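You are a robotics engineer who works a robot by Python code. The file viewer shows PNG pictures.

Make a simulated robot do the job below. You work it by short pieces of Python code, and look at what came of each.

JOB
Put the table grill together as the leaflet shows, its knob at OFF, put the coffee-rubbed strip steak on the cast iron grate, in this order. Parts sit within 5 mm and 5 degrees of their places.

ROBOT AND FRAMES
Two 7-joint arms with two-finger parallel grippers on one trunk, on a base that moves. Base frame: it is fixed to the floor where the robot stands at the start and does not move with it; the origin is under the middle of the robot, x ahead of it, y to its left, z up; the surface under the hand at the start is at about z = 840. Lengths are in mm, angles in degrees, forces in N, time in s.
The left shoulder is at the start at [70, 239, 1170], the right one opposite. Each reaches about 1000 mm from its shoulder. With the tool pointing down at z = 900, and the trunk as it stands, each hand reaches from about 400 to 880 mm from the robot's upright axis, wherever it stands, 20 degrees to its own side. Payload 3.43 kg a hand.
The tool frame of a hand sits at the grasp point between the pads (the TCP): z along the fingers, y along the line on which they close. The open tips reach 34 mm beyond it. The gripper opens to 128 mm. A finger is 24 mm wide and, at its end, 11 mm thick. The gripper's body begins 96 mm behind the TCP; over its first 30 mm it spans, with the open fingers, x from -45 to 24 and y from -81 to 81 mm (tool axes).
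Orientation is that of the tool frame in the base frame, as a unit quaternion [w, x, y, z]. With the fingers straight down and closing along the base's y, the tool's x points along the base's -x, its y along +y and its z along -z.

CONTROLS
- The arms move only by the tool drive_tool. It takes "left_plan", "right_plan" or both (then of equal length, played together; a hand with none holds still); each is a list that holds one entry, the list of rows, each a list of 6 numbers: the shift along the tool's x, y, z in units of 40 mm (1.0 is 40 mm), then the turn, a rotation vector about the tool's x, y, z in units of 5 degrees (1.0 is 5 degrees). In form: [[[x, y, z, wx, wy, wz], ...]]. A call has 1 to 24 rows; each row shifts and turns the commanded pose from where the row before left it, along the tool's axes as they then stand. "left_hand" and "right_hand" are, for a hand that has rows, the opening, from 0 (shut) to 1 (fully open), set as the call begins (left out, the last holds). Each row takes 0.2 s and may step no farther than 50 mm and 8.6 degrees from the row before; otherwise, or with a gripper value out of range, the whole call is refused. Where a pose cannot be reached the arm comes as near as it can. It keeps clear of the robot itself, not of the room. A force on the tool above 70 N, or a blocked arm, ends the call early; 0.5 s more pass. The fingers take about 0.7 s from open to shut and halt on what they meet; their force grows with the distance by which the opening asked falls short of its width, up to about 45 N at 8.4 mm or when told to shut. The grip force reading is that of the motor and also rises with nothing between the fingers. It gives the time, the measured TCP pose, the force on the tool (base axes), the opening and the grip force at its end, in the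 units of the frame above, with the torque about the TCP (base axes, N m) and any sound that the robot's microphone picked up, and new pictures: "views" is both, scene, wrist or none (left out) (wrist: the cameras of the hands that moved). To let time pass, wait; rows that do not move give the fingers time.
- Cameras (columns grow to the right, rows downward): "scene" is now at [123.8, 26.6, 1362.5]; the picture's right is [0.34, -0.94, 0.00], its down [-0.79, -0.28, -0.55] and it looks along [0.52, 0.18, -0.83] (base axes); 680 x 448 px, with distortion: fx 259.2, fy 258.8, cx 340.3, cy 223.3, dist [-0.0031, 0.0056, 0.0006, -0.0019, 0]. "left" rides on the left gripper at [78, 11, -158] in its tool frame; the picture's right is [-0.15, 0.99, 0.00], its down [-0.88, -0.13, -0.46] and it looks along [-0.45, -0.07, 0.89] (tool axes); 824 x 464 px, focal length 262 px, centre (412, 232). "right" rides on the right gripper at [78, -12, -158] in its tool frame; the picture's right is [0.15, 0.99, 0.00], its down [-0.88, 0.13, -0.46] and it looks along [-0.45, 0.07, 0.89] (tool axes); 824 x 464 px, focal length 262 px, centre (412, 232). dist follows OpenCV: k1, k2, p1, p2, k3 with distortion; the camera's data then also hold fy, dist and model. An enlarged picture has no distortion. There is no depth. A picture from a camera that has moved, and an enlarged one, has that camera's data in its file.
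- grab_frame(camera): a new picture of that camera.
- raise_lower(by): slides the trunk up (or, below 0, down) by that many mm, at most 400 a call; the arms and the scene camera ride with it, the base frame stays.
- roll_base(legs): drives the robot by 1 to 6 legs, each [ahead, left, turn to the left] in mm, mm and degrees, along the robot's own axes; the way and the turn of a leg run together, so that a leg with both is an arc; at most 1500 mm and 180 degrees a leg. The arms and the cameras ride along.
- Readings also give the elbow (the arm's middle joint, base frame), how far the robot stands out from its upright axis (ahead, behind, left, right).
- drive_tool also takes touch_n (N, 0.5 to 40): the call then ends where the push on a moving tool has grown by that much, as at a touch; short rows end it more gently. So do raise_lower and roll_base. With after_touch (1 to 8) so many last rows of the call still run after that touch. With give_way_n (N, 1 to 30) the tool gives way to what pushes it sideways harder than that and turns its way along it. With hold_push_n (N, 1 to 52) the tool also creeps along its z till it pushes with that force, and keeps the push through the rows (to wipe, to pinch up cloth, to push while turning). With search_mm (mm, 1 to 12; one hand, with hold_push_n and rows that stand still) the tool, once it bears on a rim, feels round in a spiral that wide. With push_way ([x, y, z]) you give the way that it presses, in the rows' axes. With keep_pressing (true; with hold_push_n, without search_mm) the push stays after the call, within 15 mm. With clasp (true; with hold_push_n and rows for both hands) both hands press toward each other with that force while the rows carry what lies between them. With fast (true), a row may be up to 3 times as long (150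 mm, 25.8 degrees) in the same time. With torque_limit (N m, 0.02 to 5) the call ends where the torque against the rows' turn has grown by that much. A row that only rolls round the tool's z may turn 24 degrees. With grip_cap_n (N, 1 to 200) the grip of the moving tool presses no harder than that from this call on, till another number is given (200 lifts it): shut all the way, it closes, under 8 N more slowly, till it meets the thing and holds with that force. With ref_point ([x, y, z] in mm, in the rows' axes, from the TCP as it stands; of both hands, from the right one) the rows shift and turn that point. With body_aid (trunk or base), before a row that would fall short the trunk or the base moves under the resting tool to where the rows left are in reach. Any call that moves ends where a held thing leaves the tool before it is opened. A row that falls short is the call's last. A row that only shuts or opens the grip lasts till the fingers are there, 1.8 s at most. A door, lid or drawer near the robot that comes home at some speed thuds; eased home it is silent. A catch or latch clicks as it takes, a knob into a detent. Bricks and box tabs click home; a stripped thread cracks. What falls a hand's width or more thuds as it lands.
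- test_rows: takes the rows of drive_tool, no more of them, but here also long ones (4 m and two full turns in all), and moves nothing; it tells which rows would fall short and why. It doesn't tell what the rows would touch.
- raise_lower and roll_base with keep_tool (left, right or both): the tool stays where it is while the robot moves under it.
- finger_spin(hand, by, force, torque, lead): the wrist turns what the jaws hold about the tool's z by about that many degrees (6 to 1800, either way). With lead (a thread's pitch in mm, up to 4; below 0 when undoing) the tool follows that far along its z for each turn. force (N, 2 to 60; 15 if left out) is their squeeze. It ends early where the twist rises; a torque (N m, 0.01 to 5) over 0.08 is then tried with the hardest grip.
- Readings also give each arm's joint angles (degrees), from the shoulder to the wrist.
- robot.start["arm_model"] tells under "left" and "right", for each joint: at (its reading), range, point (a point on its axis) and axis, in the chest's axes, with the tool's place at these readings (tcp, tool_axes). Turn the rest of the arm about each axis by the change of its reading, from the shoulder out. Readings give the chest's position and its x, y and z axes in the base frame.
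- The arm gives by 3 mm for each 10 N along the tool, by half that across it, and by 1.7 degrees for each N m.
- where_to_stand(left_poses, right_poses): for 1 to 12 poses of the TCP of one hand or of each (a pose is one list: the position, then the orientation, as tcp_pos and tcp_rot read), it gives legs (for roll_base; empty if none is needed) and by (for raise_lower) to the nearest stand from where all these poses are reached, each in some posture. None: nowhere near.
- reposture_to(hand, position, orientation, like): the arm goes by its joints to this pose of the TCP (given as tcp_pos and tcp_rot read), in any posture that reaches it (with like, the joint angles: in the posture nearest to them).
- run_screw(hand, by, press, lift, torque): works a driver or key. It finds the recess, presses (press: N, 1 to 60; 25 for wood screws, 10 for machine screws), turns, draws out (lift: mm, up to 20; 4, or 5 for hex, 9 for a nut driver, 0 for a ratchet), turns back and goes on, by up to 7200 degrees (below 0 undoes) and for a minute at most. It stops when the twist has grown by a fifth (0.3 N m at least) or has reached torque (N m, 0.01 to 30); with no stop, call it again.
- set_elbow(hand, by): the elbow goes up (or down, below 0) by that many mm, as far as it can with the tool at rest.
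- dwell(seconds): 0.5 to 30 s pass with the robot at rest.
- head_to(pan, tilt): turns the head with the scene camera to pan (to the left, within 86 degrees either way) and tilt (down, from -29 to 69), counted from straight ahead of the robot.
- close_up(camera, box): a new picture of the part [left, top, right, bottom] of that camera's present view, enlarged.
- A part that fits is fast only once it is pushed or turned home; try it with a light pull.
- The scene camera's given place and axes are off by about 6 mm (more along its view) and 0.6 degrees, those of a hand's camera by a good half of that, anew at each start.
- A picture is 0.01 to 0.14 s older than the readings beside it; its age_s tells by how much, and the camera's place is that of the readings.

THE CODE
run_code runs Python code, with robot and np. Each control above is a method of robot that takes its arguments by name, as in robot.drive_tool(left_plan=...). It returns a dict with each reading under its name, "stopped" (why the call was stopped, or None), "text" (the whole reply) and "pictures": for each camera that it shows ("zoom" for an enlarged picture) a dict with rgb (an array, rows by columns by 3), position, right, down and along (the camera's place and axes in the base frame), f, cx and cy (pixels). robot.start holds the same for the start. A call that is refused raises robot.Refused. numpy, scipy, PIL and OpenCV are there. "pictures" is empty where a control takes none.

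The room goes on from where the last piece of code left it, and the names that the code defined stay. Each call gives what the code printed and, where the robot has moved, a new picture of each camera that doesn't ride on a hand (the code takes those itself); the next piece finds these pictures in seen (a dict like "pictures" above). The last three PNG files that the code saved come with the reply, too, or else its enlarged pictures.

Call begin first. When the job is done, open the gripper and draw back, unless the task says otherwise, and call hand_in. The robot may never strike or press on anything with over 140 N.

Request:
begin()

```text
The code runs in /workdir/runs/start0.
time: 0.0
left_tcp_pos: [311.5, 314.0, 1123.7]
left_tcp_rot: [0.0, -0.002, 1.0, -0.001]
left_wrist_force: [0.0, 0.6, -0.9]
left_wrist_torque: [-0.02, -0.03, -0.01]
left_opening: 128.1
left_grip_force: 0.1
left_joint angles: [-3.8, 124.5, 29.9, 143.4, 129.6, -75.9, 59.0]
left_elbow: [117.1, 582.3, 1423.9]
right_tcp_pos: [441.8, -6.9, 1119.3]
right_tcp_rot: [0.0, 0.0, 1.0, -0.001]
right_wrist_force: [0.1, -0.4, -0.4]
right_wrist_torque: [0.0, 0.01, 0.02]
right_opening: 128.1
right_grip_force: 0.0
right_joint angles: [98.0, 15.3, -67.7, 114.9, -72.0, 108.4, -75.9]
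right_elbow: [486.1, -323.0, 1242.6]
trunk travel left (down, up): [-650.0, 290.0]
robot x, y, heading: [-1.5, -0.3, 0.1]
stands out: [562.0, 299.0, 666.0, 395.0]
chest position: [3.1, 2.5, 1169.2]
chest axes: [[1.0, 0.0, -0.003], [0.0, 1.0, -0.0013], [0.003, 0.0013, 1.0]]
head pan, tilt: [19.6, 56.4]
at 0 s; pictures: scene
```

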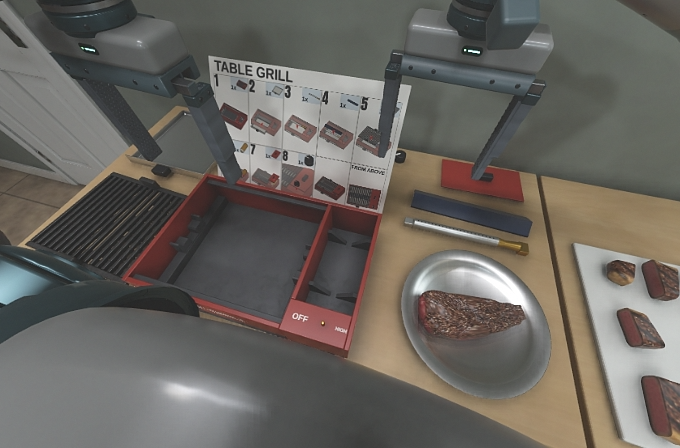

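```python
from PIL import Image
import json
print(robot.start.keys())
print(robot.start['arm_model'])
def save(p,name,scale=1):
    im=Image.fromarray(p['rgb'])
    if scale!=1: im=im.resize((int(im.width*scale),int(im.height*scale)),Image.LANCZOS)
    im.save(name)
r=robot.close_up(camera='scene',box=[200,45,420,215]); z=r['pictures']['zoom']; save(z,'z1.png')
print({k:v for k,v in z.items() if k!='rgb'}, z['rgb'].shape)
for c in ['left','right']:
    r=robot.grab_frame(camera=c); p=r['pictures'][c]; save(p,c+'.png'); print({k:v for k,v in p.items() if k!='rgb'})
```

```text
dict_keys(['stopped', 'text', 'time', 'left_tcp_pos', 'left_tcp_rot', 'left_wrist_force', 'left_wrist_torque', 'left_opening', 'left_grip_force', 'left_joint angles', 'left_elbow', 'right_tcp_pos', 'right_tcp_rot', 'right_wrist_force', 'right_wrist_torque', 'right_opening', 'right_grip_force', 'right_joint angles', 'right_elbow', 'trunk travel left (down, up)', 'robot x, y, heading', 'stands out', 'chest position', 'chest axes', 'head pan, tilt', 'pictures', 'arm_model'])
{'left': {'at': [-3.8, 124.47, 29.94, 143.41, 129.58, -75.86, 59.0], 'range': [[-66.0, 170.0], [-23.0, 147.0], [-147.0, 147.0], [2.0, 144.0], [-164.0, 164.0], [-115.0, 115.0], [-172.0, 172.0]], 'point': [[66.5, 161.8, 0.8], [66.5, 237.9, 0.9], [71.1, 343.8, 73.6], [110.9, 581.6, 254.9], [189.0, 500.8, 249.1], [304.0, 310.8, 193.6], [304.3, 310.9, 138.6]], 'axis': [[0.0, -1.0, -0.0013], [0.998, 0.0001, -0.0633], [-0.0358, -0.8237, -0.5658], [0.4529, 0.4913, -0.7439], [-0.5023, 0.83, 0.2424], [-0.8563, -0.5164, -0.006], [-0.0061, -0.0015, 1.0]], 'slides': [False, False, False, False, False, False, False], 'tcp': [305.5, 311.2, -42.4], 'tool_axes': [[-1.0, -0.0016, -0.0061], [-0.0017, 1.0, 0.0014], [0.0061, 0.0015, -1.0]]}, 'right':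 {'at': [98.04, 15.26, -67.67, 114.9, -71.99, 108.39, -75.88], 'range': [[-66.0, 170.0], [-23.0, 147.0], [-147.0, 147.0], [2.0, 144.0], [-164.0, 164.0], [-115.0, 115.0], [-172.0, 172.0]], 'point': [[66.5, -164.8, 0.3], [66.5, -240.9, 0.3], [189.2, -274.8, 17.9], [481.6, -324.7, 72.6], [487.4, -221.1, 116.3], [434.1, -10.6, 188.6], [434.4, -10.5, 133.6]], 'axis': [[0.0, -1.0, -0.0013], [0.1428, 0.0013, -0.9897], [0.9548, -0.2634, 0.1375], [-0.2311, -0.3678, 0.9007], [-0.2328, 0.9198, 0.3158], [-0.9698, -0.2437, -0.0051], [0.0048, 0.0017, -1.0]], 'slides': [False, False, False, False, False, False, False], 'tcp': [435.2, -10.2, -47.4], 'tool_axes': [[-1.0, 0.0003, -0.0048], [0.0003, 1.0, 0.0017], [0.0048, 0.0017, -1.0]]}}
{'position': array([ 123.8,   26.6, 1362.5]), 'right': array([ 3.355e-01, -9.420e-01,  2.000e-04]), 'down': array([-0.786 , -0.2801, -0.5511]), 'along': array([ 0.5192,  0.1848, -0.8344]), 'f': 681.6, 'cx': 418.5, 'cy': 470.7, 'age_s': 0.05} (449, 680, 3)
{'position': array([ 234.8,  325.5, 1282.9]), 'right': array([ 1.453e-01,  9.894e-01, -2.000e-04]), 'down': array([ 0.8809, -0.1293,  0.4553]), 'along': array([ 0.4504, -0.0664, -0.8903]), 'f': 261.5, 'cx': 412.0, 'cy': 232.0, 'age_s': 0.046}
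{'position': array([ 364.9,  -16.2, 1278. ]), 'right': array([-0.1467,  0.9892, -0.    ]), 'down': array([0.8816, 0.1308, 0.4534]), 'along': array([ 0.4485,  0.0665, -0.8913]), 'f': 261.5, 'cx': 412.0, 'cy': 232.0, 'age_s': 0.037}
at 0 s; pictures: z1.png, left.png, right.png
```

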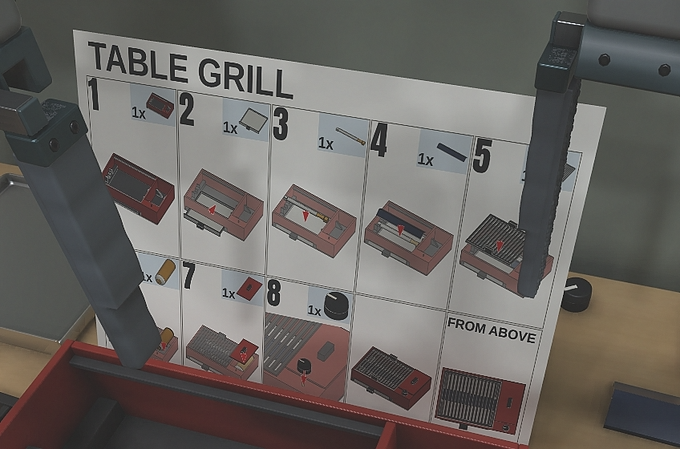

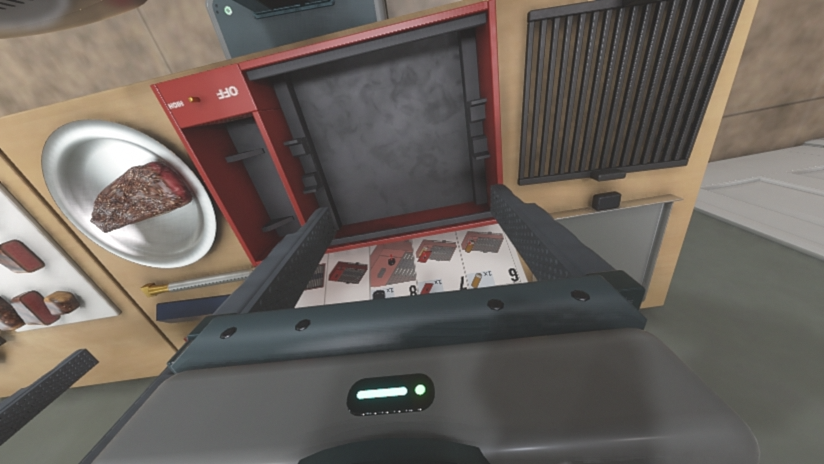

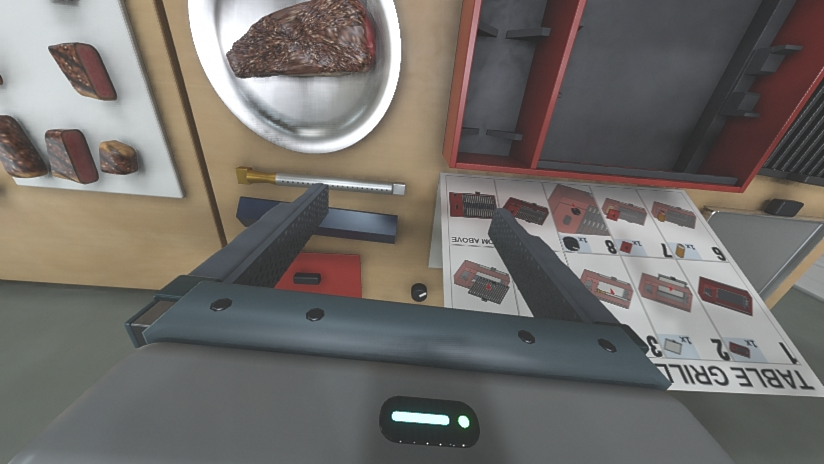

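```python
import cv2, time
from scipy.spatial.transform import Rotation as Rot
np.set_printoptions(precision=1,suppress=True,linewidth=160)
def q2R(q): return Rot.from_quat([q[1],q[2],q[3],q[0]]).as_matrix()
def R2q(R):
    q=Rot.from_matrix(R).as_quat(); return [float(q[3]),float(q[0]),float(q[1]),float(q[2])]
S={'last':robot.start}
def upd(r):
    if 'left_tcp_pos' in r: 
        S['last']=r
    return r
def ray(p,u,v):
    if 'dist' in p and p['dist'] is not None:
        K=np.array([[p['f'],0,p['cx']],[0,p.get('fy',p['f']),p['cy']],[0,0,1]])
        x,y=cv2.undistortPoints(np.array([[[u,v]]],float),K,np.array(p['dist'],float))[0,0]
    else:
        x=(u-p['cx'])/p['f']; y=(v-p['cy'])/p['f']
    d=np.array(p['along'])+x*np.array(p['right'])+y*np.array(p['down'])
    return np.array(p['position'],float), d/np.linalg.norm(d)
def onz(p,u,v,z):
    o,d=ray(p,u,v); return o+d*(z-o[2])/d[2]
def onplane(p,u,v,p0,n):
    o,d=ray(p,u,v); n=np.array(n,float); return o+d*((np.array(p0)-o)@n)/(d@n)
def proj(p,X):
    X=np.array(X,float)-np.array(p['position']); z=X@np.array(p['along'])
    return np.array([p['cx']+p['f']*(X@np.array(p['right']))/z, p['cy']+p.get('fy',p['f'])*(X@np.array(p['down']))/z])
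def tri(*obs):
    A=np.zeros((3,3));b=np.zeros(3);rs=[]
    for p,u,v in obs:
        o,d=ray(p,u,v); M=np.eye(3)-np.outer(d,d); A+=M;b+=M@o; rs.append((o,M))
    X=np.linalg.solve(A,b); return X,[round(float(np.linalg.norm(M@(X-o))),1) for o,M in rs]
def grab(c): return robot.grab_frame(camera=c)['pictures'][c]
def zoom(c,box): return robot.close_up(camera=c,box=[int(b) for b in box])['pictures']['zoom']
r=robot.head_to(pan=-35,tilt=50); save(r['pictures']['scene'],'a.png',1.5); sR=r['pictures']['scene']
print(r['text'])
r=robot.head_to(pan=55,tilt=50); save(r['pictures']['scene'],'b.png',1.5); sL=r['pictures']['scene']
z=zoom('right',[430,160,824,400]); Image.fromarray(z['rgb']).rotate(180).save('c.png')
print({k:v for k,v in sL.items() if k!='rgb'})
```

```text
time: 1.6
left_tcp_pos: [311.4, 313.7, 1123.7]
left_tcp_rot: [-0.001, -0.002, 1.0, -0.001]
left_wrist_force: [-0.7, -0.2, -0.2]
left_wrist_torque: [0.01, 0.03, 0.01]
left_opening: 128.1
left_grip_force: 0.1
left_joint angles: [-3.8, 124.5, 30.0, 143.4, 129.6, -75.8, 59.0]
left_elbow: [117.1, 582.3, 1423.9]
right_tcp_pos: [443.1, -7.4, 1120.2]
right_tcp_rot: [0.0, 0.0, 1.0, -0.001]
right_wrist_force: [-0.7, -0.7, -0.3]
right_wrist_torque: [0.0, 0.03, -0.02]
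right_opening: 128.1
right_grip_force: 0.0
right_joint angles: [98.0, 15.3, -67.7, 114.7, -72.0, 108.5, -76.0]
right_elbow: [486.1, -323.0, 1242.6]
trunk travel left (down, up): [-650.0, 290.0]
robot x, y, heading: [-1.5, -0.3, 0.1]
stands out: [562.0, 299.0, 666.0, 394.0]
chest position: [3.1, 2.5, 1169.2]
chest axes: [[1.0, 0.0, -0.003], [0.0, 1.0, -0.0013], [0.003, 0.0013, 1.0]]
head pan, tilt: [-35.1, 50.0]
{'position': array([ 100.4,   68. , 1371.1]), 'right': array([ 0.8, -0.6, -0. ]), 'down': array([-0.4, -0.6, -0.6]), 'along': array([ 0.4,  0.5, -0.8]), 'f': 259.2, 'cx': 340.3, 'cy': 223.3, 'fy': 258.8, 'dist': array([-0.,  0.,  0., -0.,  0.]), 'model': 'radial', 'age_s': 0.031}
at 4 s; pictures: scene, a.png, b.png, c.png
```

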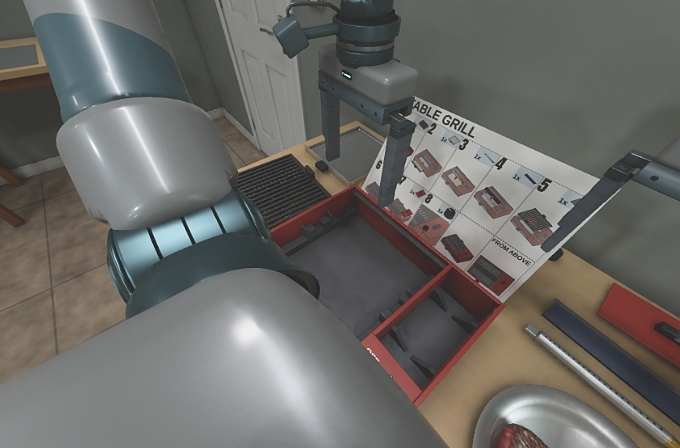

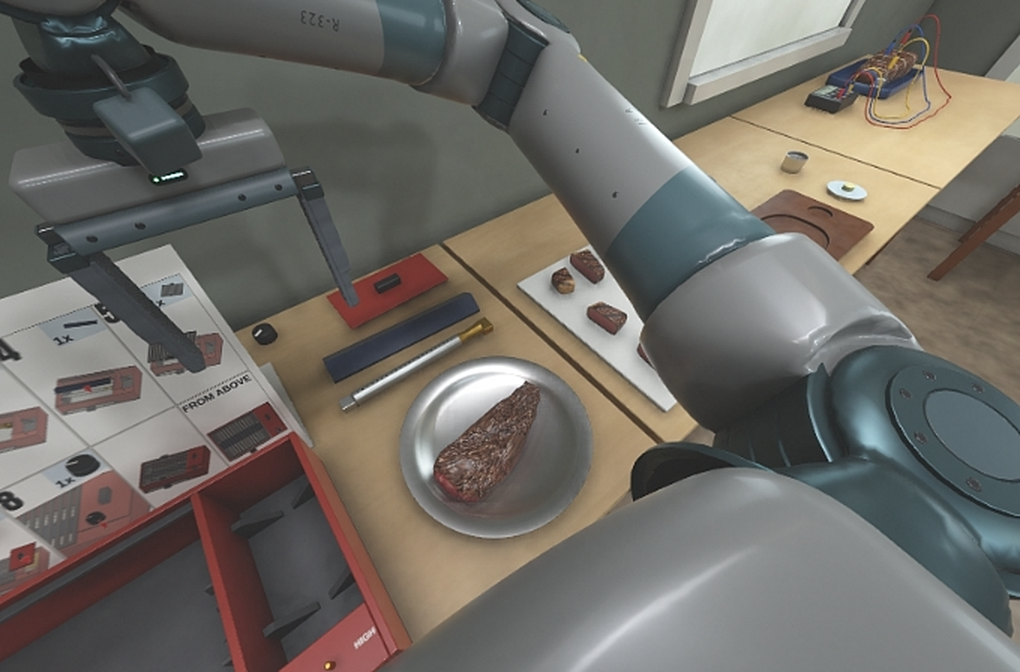

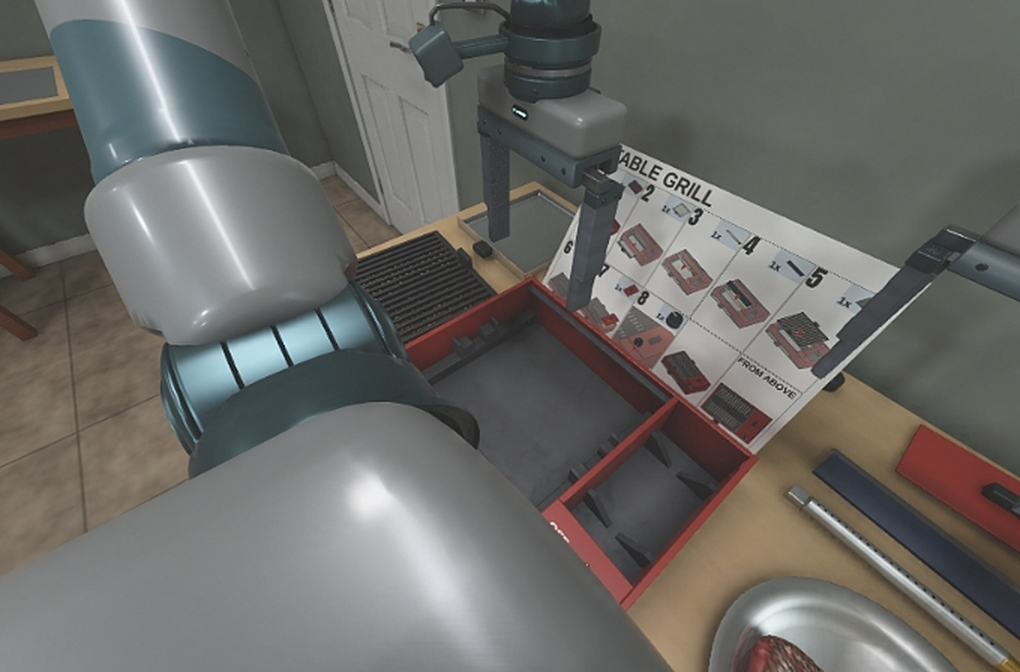

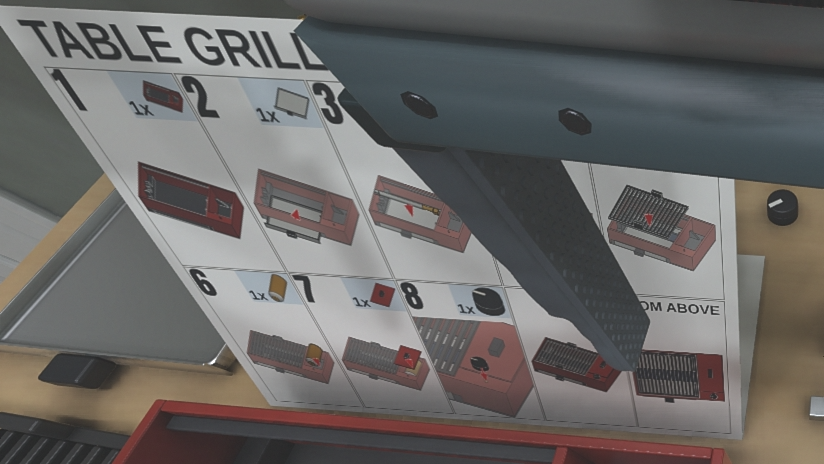

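```python
def state():
    return upd(robot.dwell(seconds=0.5))
def pose(h,r=None):
    r=r or S['last']; return np.array(r[h+'_tcp_pos'],float), q2R(r[h+'_tcp_rot'])
def mkrows(p0,R0,wps,step=30,astep=6):
    rows=[];p=np.array(p0,float);R=R0
    for (p1,R1) in wps:
        p1=np.array(p1,float); R1=R if R1 is None else R1
        rv=Rot.from_matrix(R.T@R1).as_rotvec(); ang=np.degrees(np.linalg.norm(rv))
        n=max(1,int(np.ceil(max(np.linalg.norm(p1-p)/step,ang/astep)-1e-9)))
        dp=(p1-p)/n; dR=Rot.from_rotvec(rv/n).as_matrix()
        for i in range(n):
            rows.append([float(x) for x in list(R.T@dp/40)+list(np.degrees(rv/n)/5)])
            R=R@dR
        p=p1;R=R1
    return rows
def brief(r,h):
    p,R=pose(h,r)
    print(h,'t=%.1f'%r['time'],'pos',p,'z',np.round(R[:,2],3).tolist(),'y',np.round(R[:,1],3).tolist(),'F',r[h+'_wrist_force'],'T',r[h+'_wrist_torque'],'open',r[h+'_opening'],'grip',r[h+'_grip_force'],'J',r[h+'_joint angles'],'el',r[h+'_elbow'],'STOP:' ,r['stopped'])
    extra=[l for l in r['text'].split('\n') if not any(l.startswith(k) for k in ['time','left_','right_','trunk','robot x','stands','chest','head'])]
    if extra: print('   >>',extra)
def path(h,wps,step=30,astep=6,hand=None,quiet=False,still=0,**kw):
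    p,R=pose(h); rows=mkrows(p,R,wps,step,astep)+[[0]*6]*still
    for i in range(0,len(rows),24):
        a={h+'_plan':[rows[i:i+24]]}
        if hand is not None: a[h+'_hand']=hand
        r=upd(robot.drive_tool(**a,**kw))
        if r['stopped']: break
    if not quiet or r['stopped']: brief(r,h)
    return r
def move(h,pos=None,R=None,d=None,**kw):
    p,R0=pose(h)
    if pos is None: pos=p
    if d is not None: pos=np.array(pos)+np.array(d)
    return path(h,[(pos,R)],**kw)
def test(h,wps,p0=None):
    p,R=pose(h); rows=mkrows(p,R,wps,step=4000,astep=720)
    r=robot.test_rows(**{h+'_plan':[rows]}); print(r['text']); return r
def grip(h,mm,n=1,**kw):
    r=upd(robot.drive_tool(**{h+'_plan':[[[0]*6]*n],h+'_hand':float(np.clip(mm/128,0,1))},**kw)); brief(r,h); return r
RD=np.diag([-1.,1,-1])
def Rz(a): return Rot.from_euler('z',a,degrees=True).as_matrix()
def Ry(a): return Rot.from_euler('y',a,degrees=True).as_matrix()
def Rx(a): return Rot.from_euler('x',a,degrees=True).as_matrix()
def down(yaw=0): return Rz(yaw)@RD
r=upd(robot.head_to(pan=15,tilt=42)); s0=r['pictures']['scene']
z=zoom('scene',[180,100,440,290]); save(z,'a.png',1.5)
```

```text
at 5 s; pictures: scene, a.png
```

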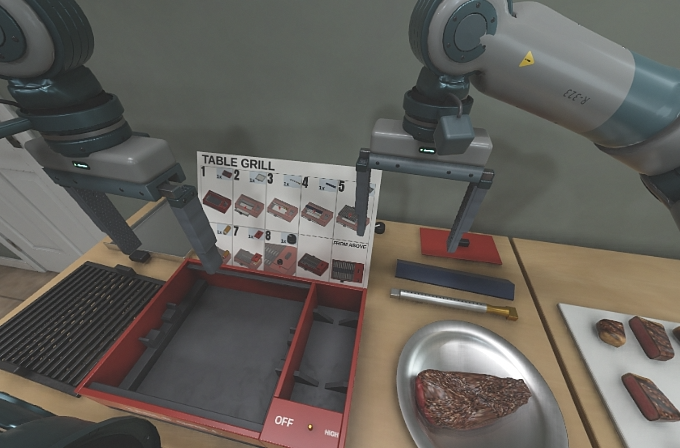

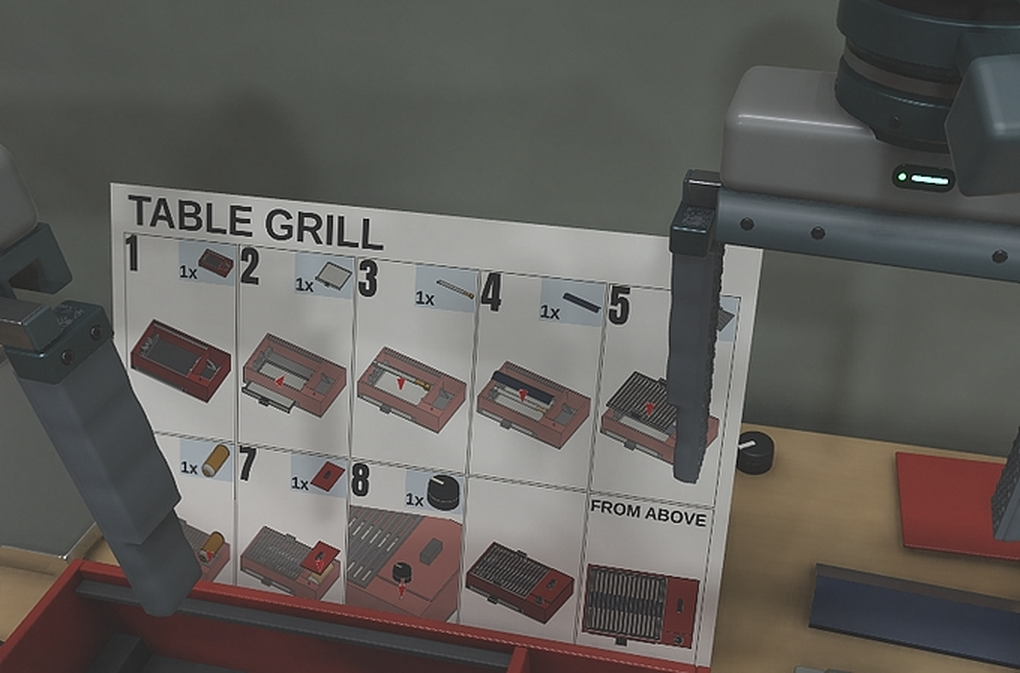

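```python
for n,(u,v,z) in dict(knob=(380,229,850),lid=(460,245,845),tent=(455,280,850),burL=(392,293,850),burR=(515,313,850),steak=(470,398,870),bodyBL=(187,258,920),bodyBR=(366,289,920),bodyFL=(77,392,920),grate1=(85,262,850),grate2=(163,280,850),grate3=(75,392,850),trayh=(140,256,850),leafBR=(368,290,840),shaft=(311,427,925)).items():
    print(n,onz(s0,u,v,z))
pl=robot.start['pictures']['scene']
test('right',[((480,-200,1150),down(0))])
test('left',[((400,450,1150),down(0))])
```

```text
knob [712.7  54.1 850. ]
lid [ 711.1 -174.8  845. ]
tent [ 578.3 -152.2  850. ]
burL [501.3  -5.9 850. ]
burR [ 520.5 -276.   850. ]
steak [ 317.2 -155.8  870. ]
bodyBL [425.6 466.6 920. ]
bodyBR [449.4  51.5 920. ]
bodyFL [155.3 445.9 920. ]
grate1 [390.  779.7 850. ]
grate2 [393.9 542.4 850. ]
grate3 [156.9 513.  850. ]
trayh [442.9 659.1 850. ]
leafBR [501.5  50.9 840. ]
shaft [203.9  83.6 925. ]
every row is in reach
every row is in reach
at 5 s; pictures: scene
```

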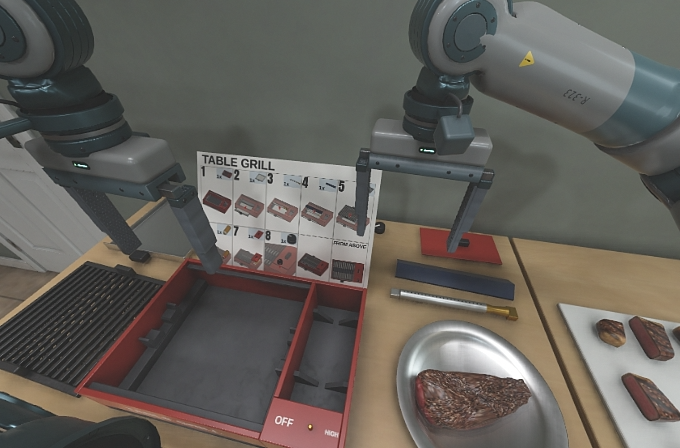

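```python
move('right',(440,-170,1150),down(0))
move('left',(420,620,1170),down(0))
r=upd(robot.head_to(pan=25,tilt=42)); s1=r['pictures']['scene']
pL1=grab('left'); pR1=grab('right'); save(pL1,'a.png',1.5); save(pR1,'b.png',1.5)
```

```text
right t=7.7 pos [ 441.4 -170.3 1148.5] z [0.0, -0.002, -1.0] y [0.0, 1.0, -0.002] F [-0.3, -0.4, -0.5] T [0.0, 0.01, -0.02] open 128.1 grip 0.2 J [109.8, 40.6, -76.4, 122.7, -62.4, 103.2, -92.8] el [392.4, -493.8, 1297.7] STOP: None
   >> ["right joints allow a turn about the tool's z of: [300.0, -80.0]"]
left t=11.4 pos [ 418.6  618.8 1172. ] z [0.0, -0.002, -1.0] y [-0.004, 1.0, -0.002] F [1.2, -0.4, -0.1] T [0.04, -0.03, 0.02] open 128.1 grip 0.1 J [6.0, 112.3, 6.7, 95.7, 113.8, -99.9, 8.0] el [84.6, 633.4, 1335.7] STOP: None
   >> ["left joints allow a turn about the tool's z of: [180.0, -190.0]"]
at 12 s; pictures: scene, a.png, b.png
```

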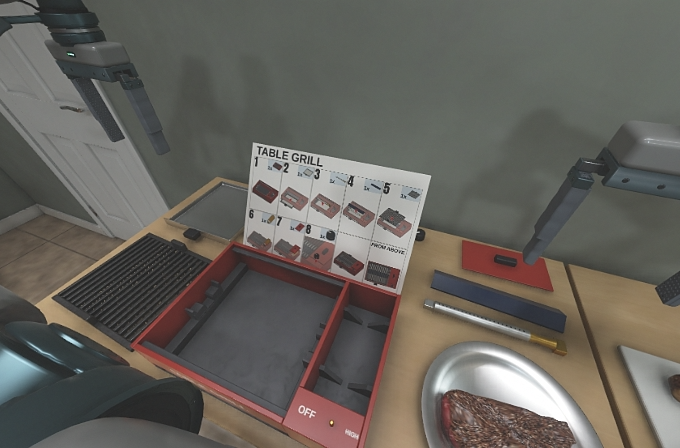

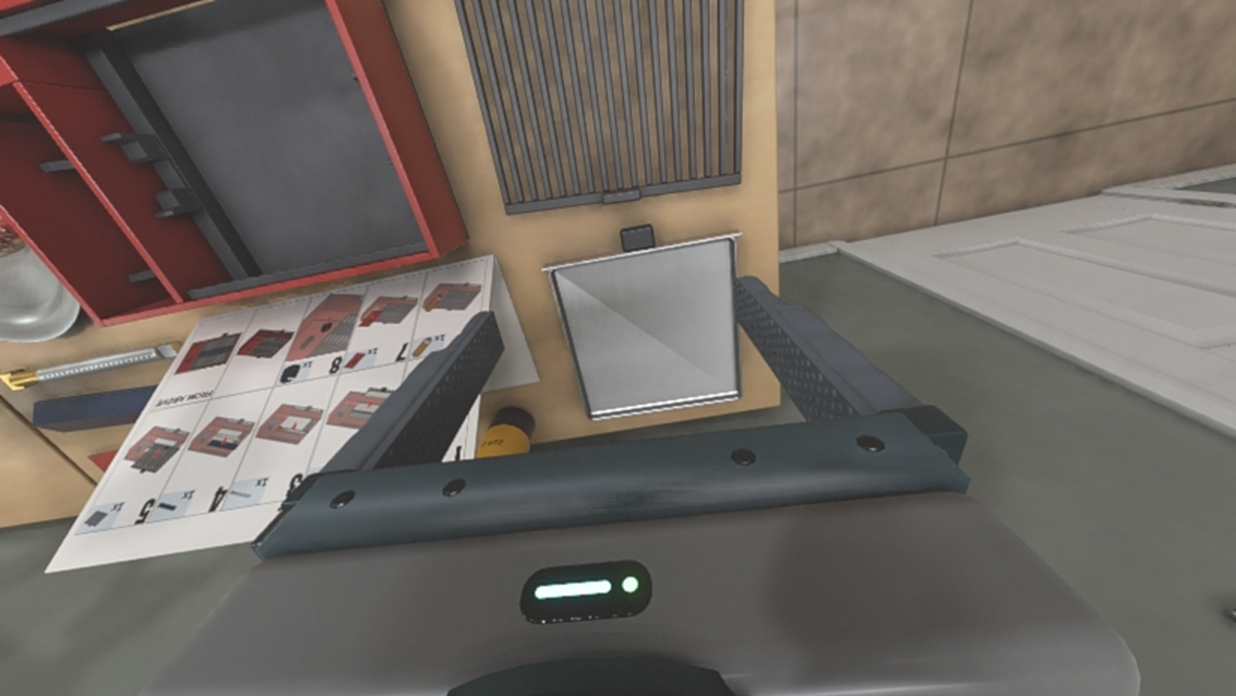

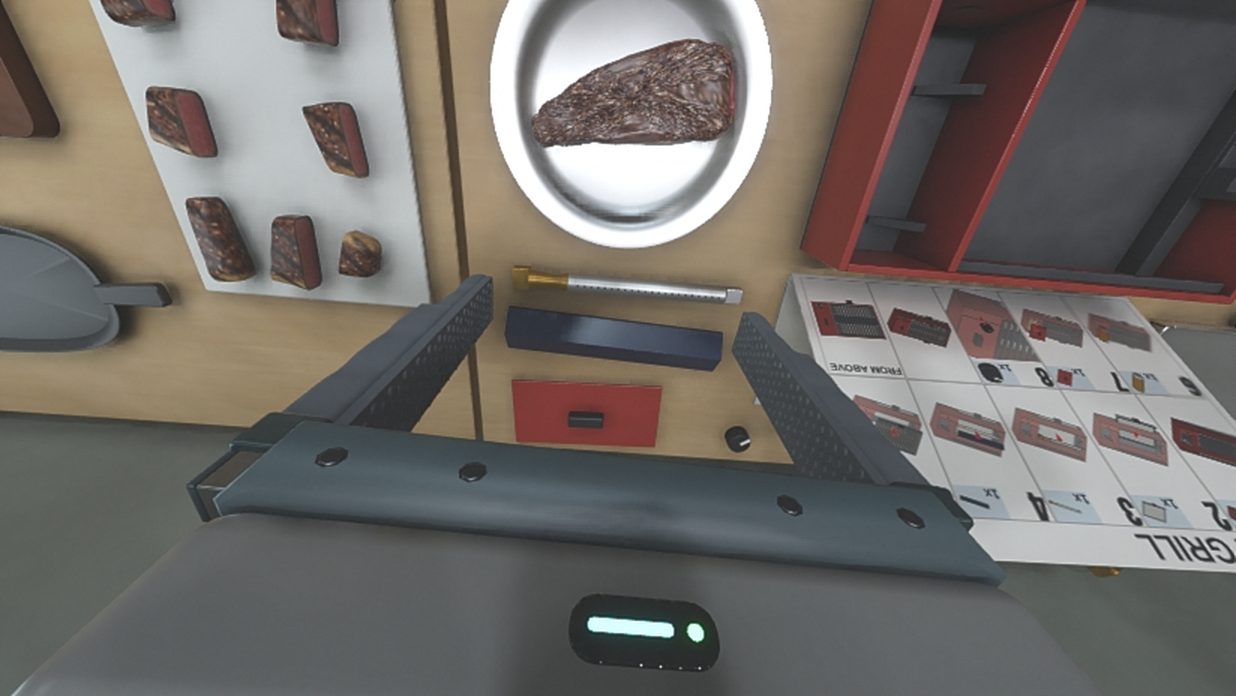

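```python
z=zoom('scene',[245,150,345,222]); save(z,'a.png',2)
z=zoom('scene',[330,165,430,240]); save(z,'b.png',2)
z=zoom('scene',[240,205,340,275]); save(z,'c.png',2)
```

```text
at 12 s; pictures: a.png, b.png, c.png
```

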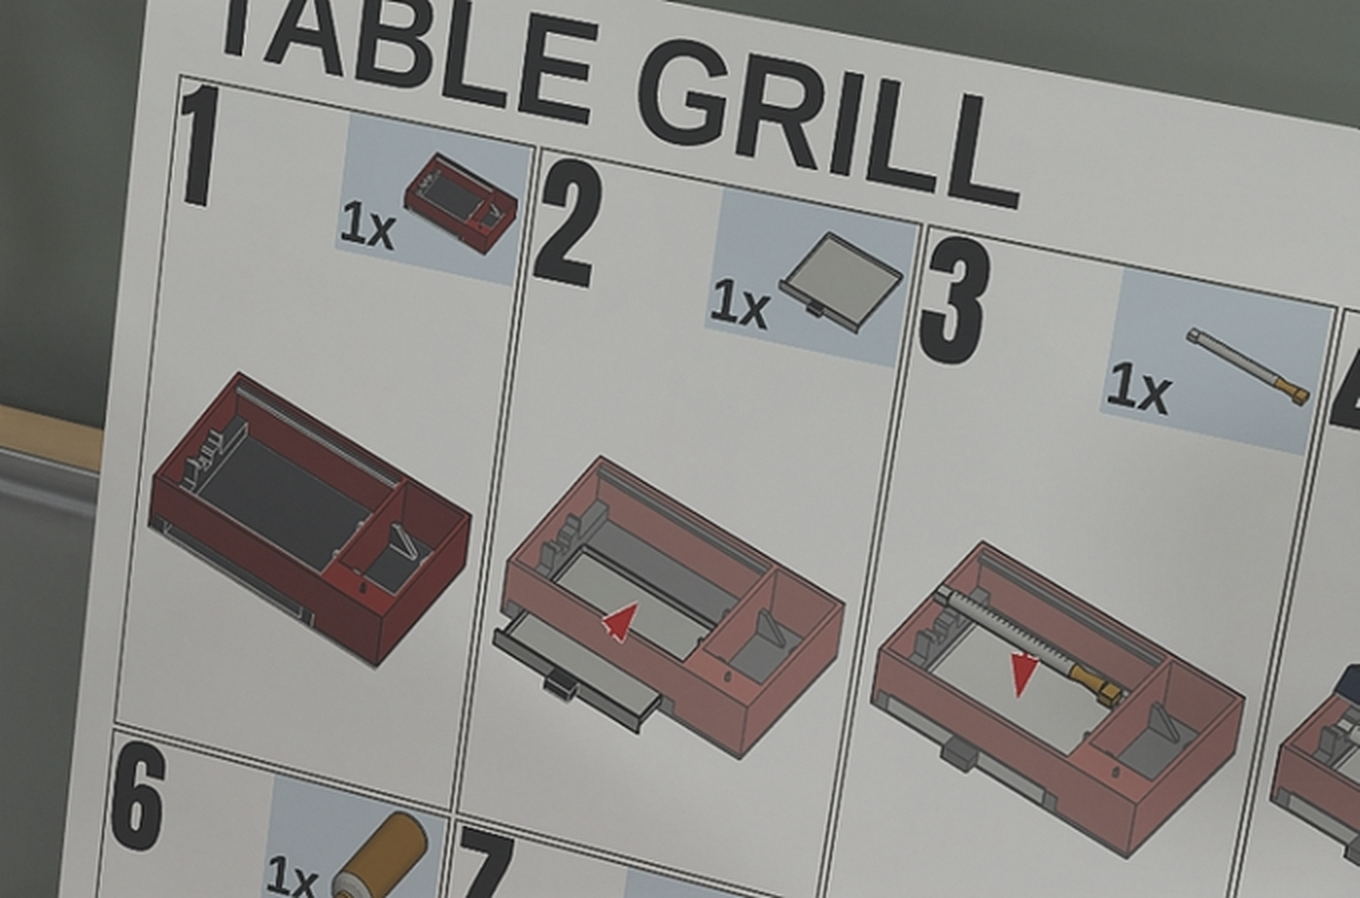

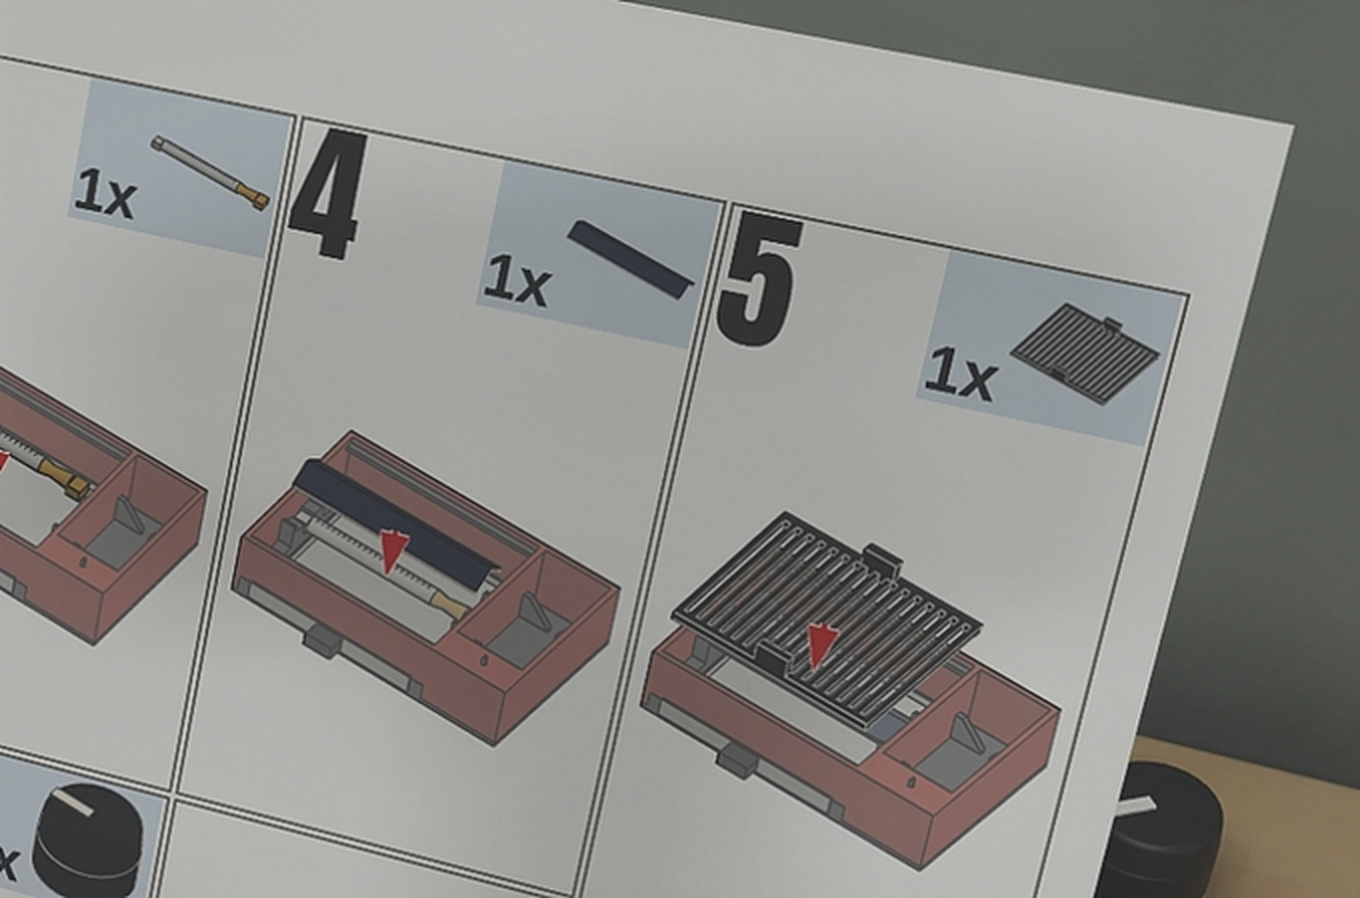

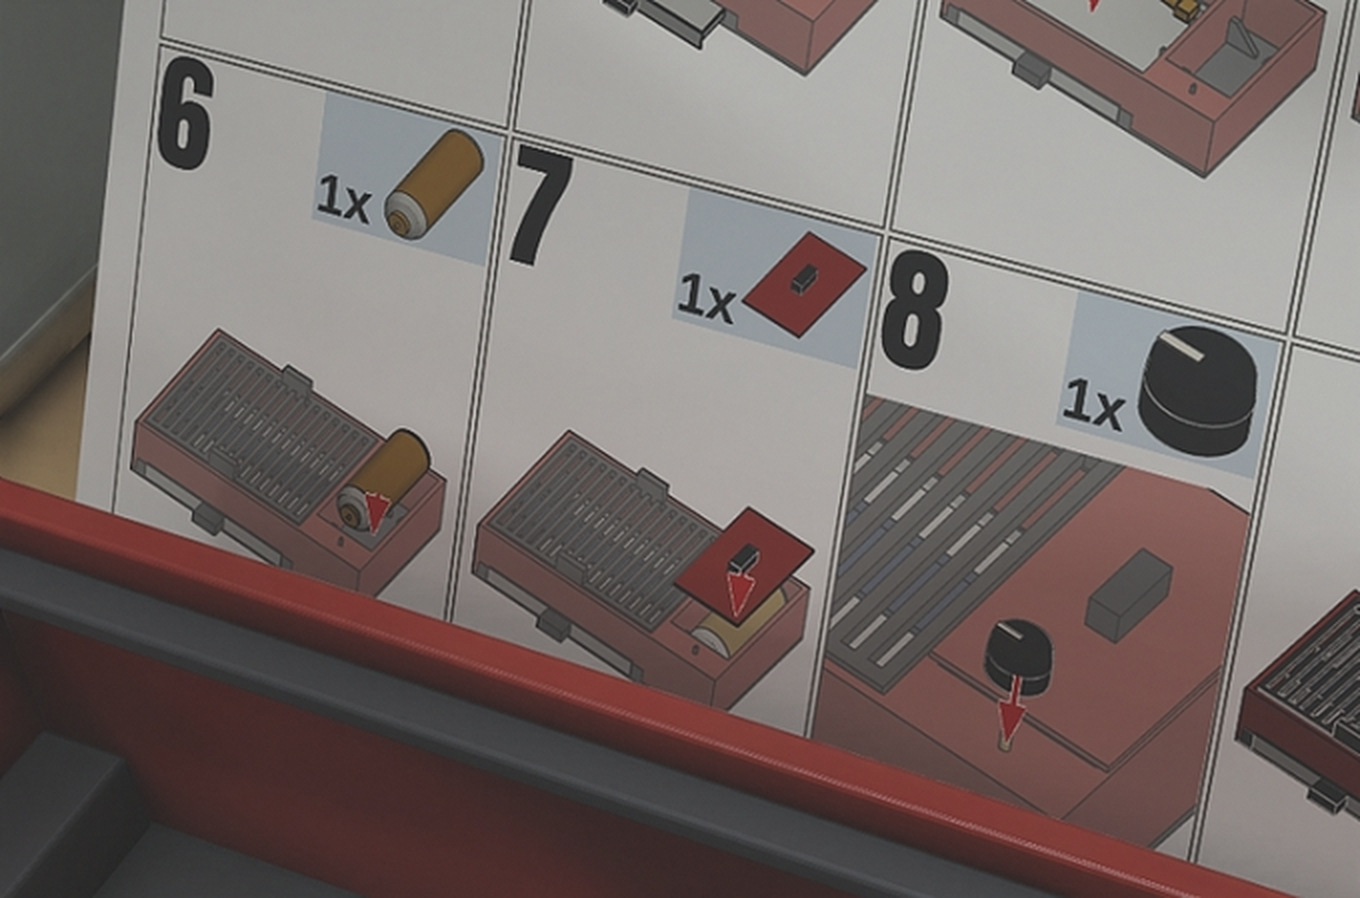

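```python
z=zoom('scene',[325,232,415,297]); save(z,'a.png',2)
z=zoom('scene',[125,230,410,448]); save(z,'b.png',2)
z=zoom('scene',[280,380,380,448]); save(z,'c.png',2)
```

```text
at 12 s; pictures: a.png, b.png, c.png
```

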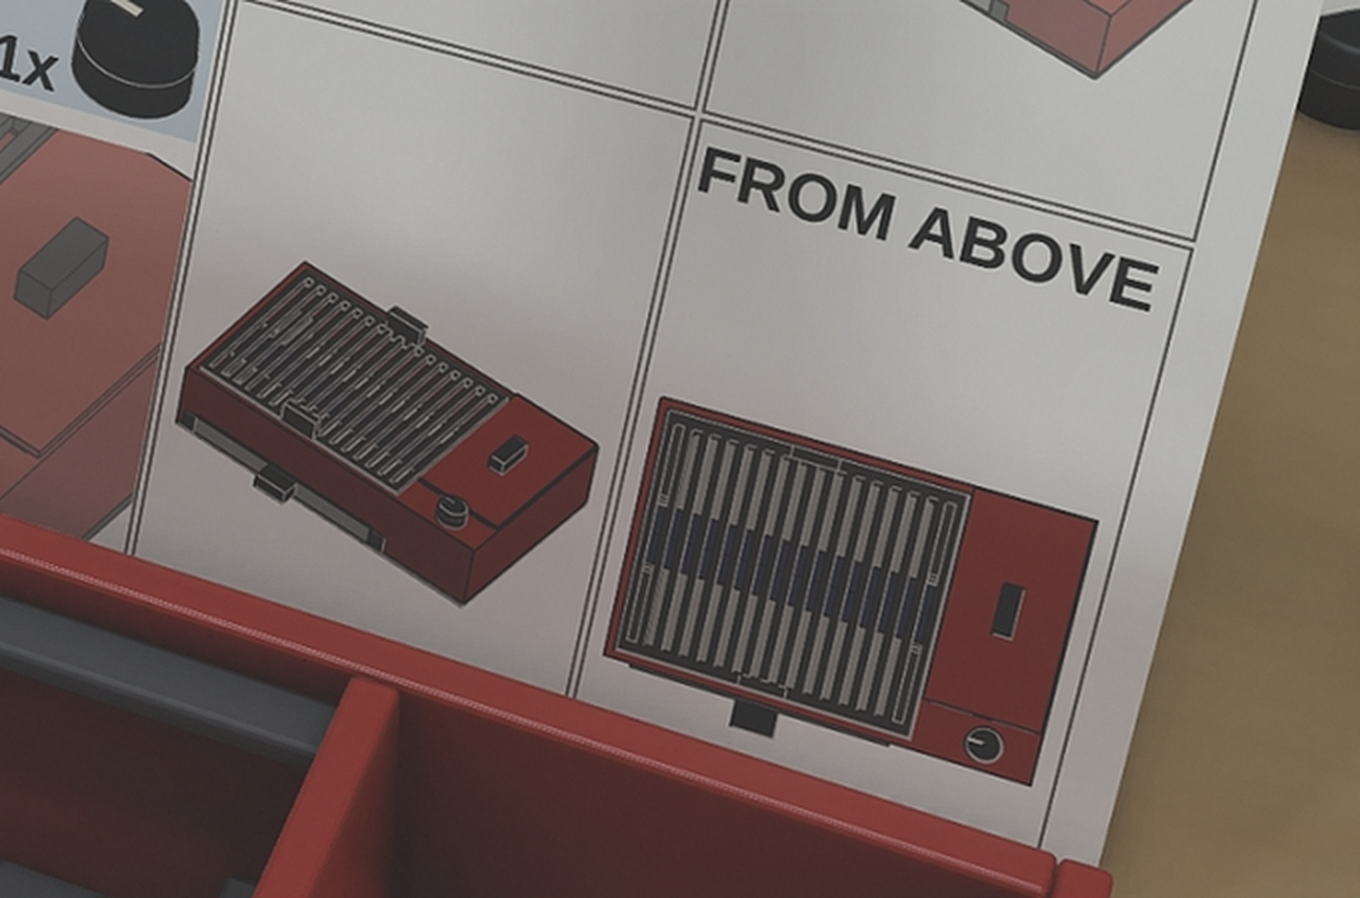

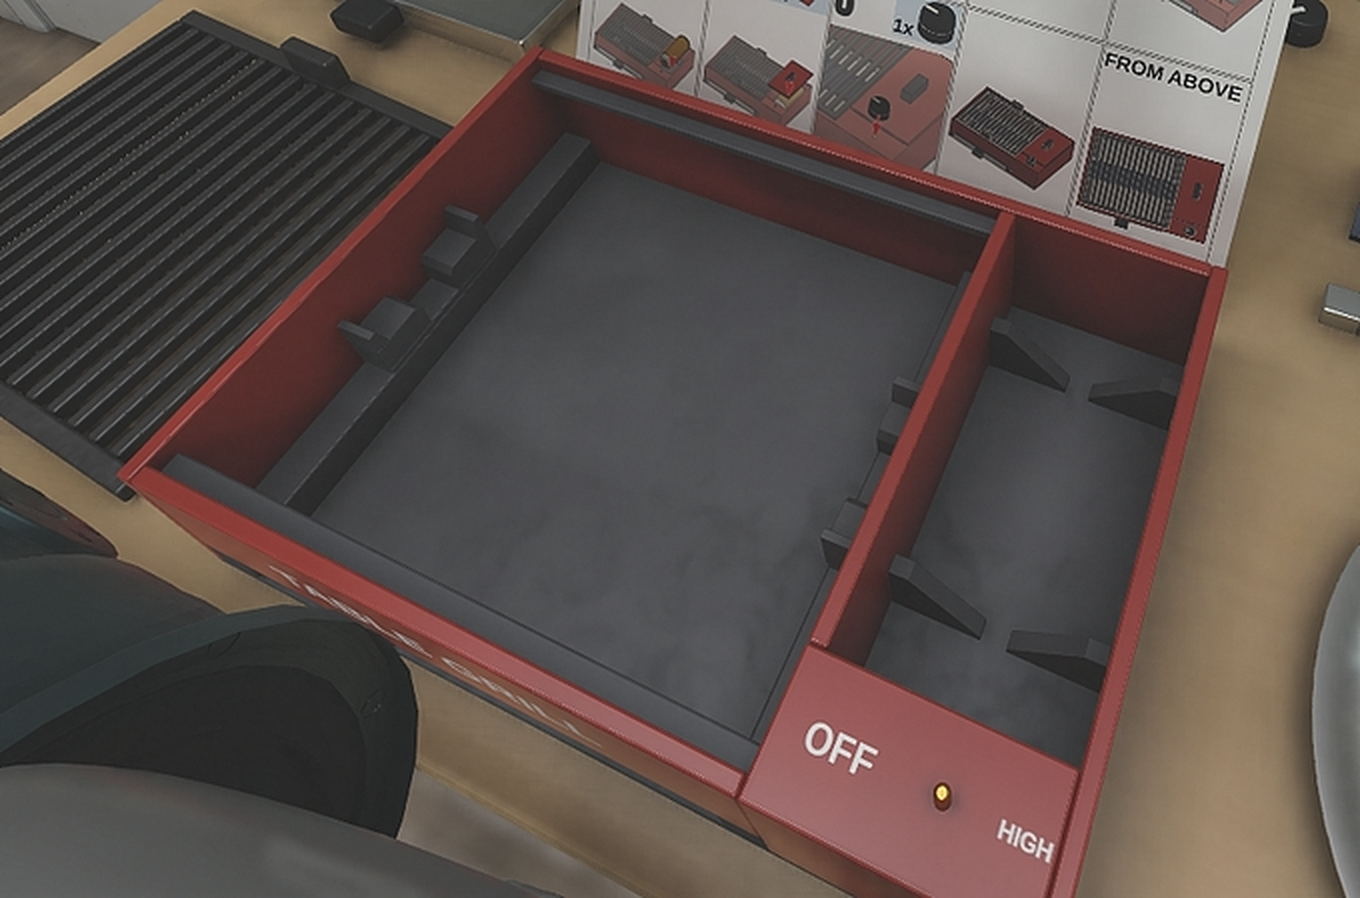

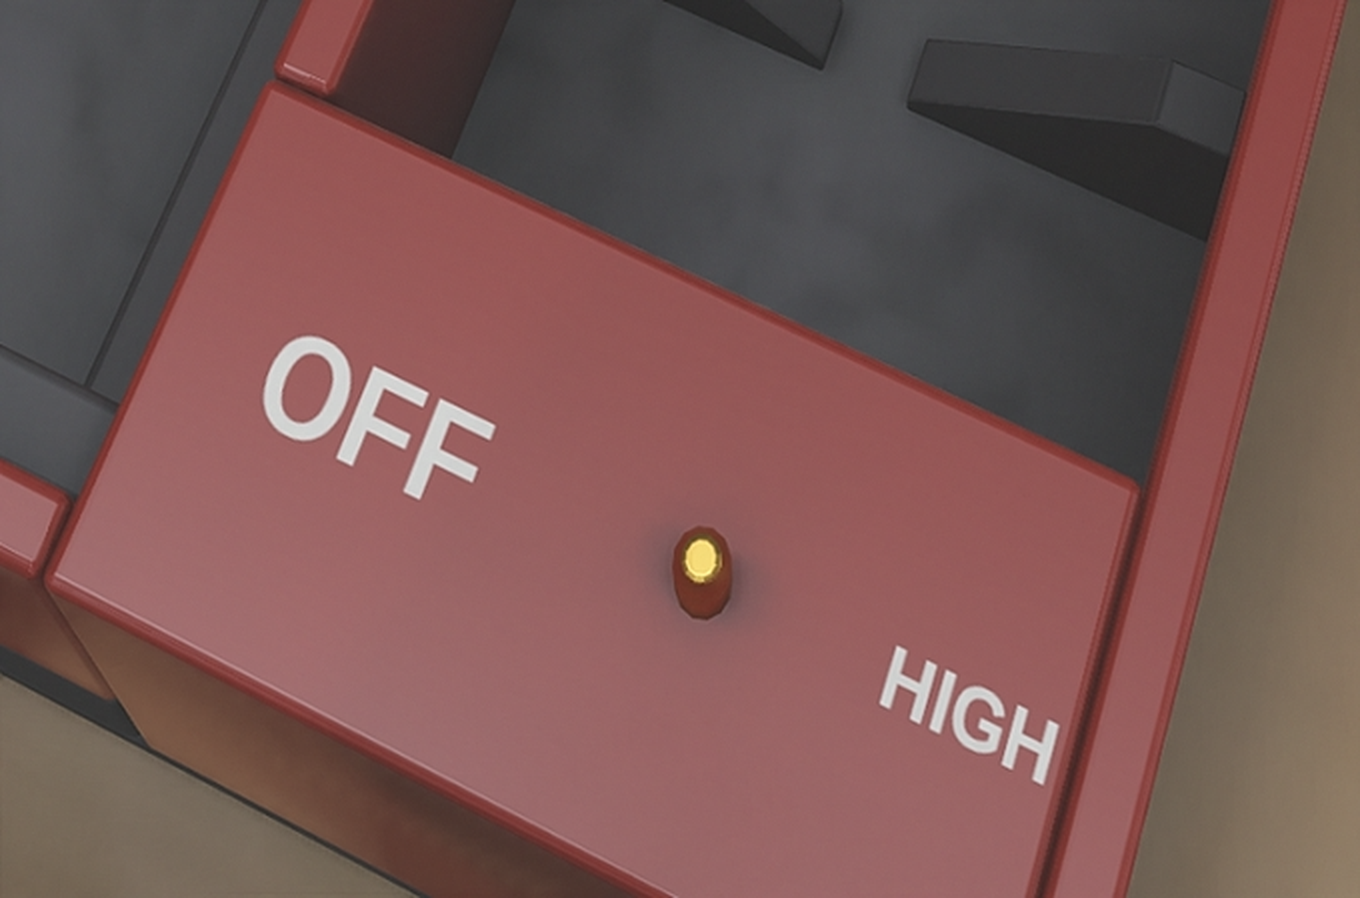

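```python
print('leaf TR',tri((s1,431,175),(pL1,46/1.5,572/1.5)))
print('body BR',tri((s1,401,295),(pL1,100/1.5,326/1.5),(pR1,838/1.5,270/1.5)))
print('body BL',tri((s1,234,241),(pL1,440/1.5,256/1.5)))
print('leaf TL',onz(s1,253,142,1125))
test('left',[((400,640,1170),down(90))]);test('left',[((400,640,1170),down(-90))])
r=move('left',(400,640,1170),down(90))
pL2=grab('left'); save(pL2,'a.png',1.5)
```

```text
leaf TR (array([ 610.4,   63.5, 1106.3]), [3.0, 3.0])
body BR (array([435.5,  46.1, 937. ]), [4.5, 2.9, 3.5])
body BL (array([411.7, 443.3, 942.3]), [0.4, 0.4])
leaf TL [ 555.8  452.5 1125. ]
every row is in reach
every row is in reach
left t=16.0 pos [ 403.1  639.5 1171.3] z [0.006, -0.0, -1.0] y [-1.0, 0.006, -0.006] F [0.5, -0.5, 0.1] T [-0.02, 0.0, 0.0] open 128.1 grip 0.0 J [10.4, 121.7, -9.3, 95.0, 121.1, -89.5, 89.0] el [62.9, 609.9, 1392.8] STOP: None
   >> ["left joints allow a turn about the tool's z of: [270.0, -100.0]"]
at 16 s; pictures: scene, a.png
```

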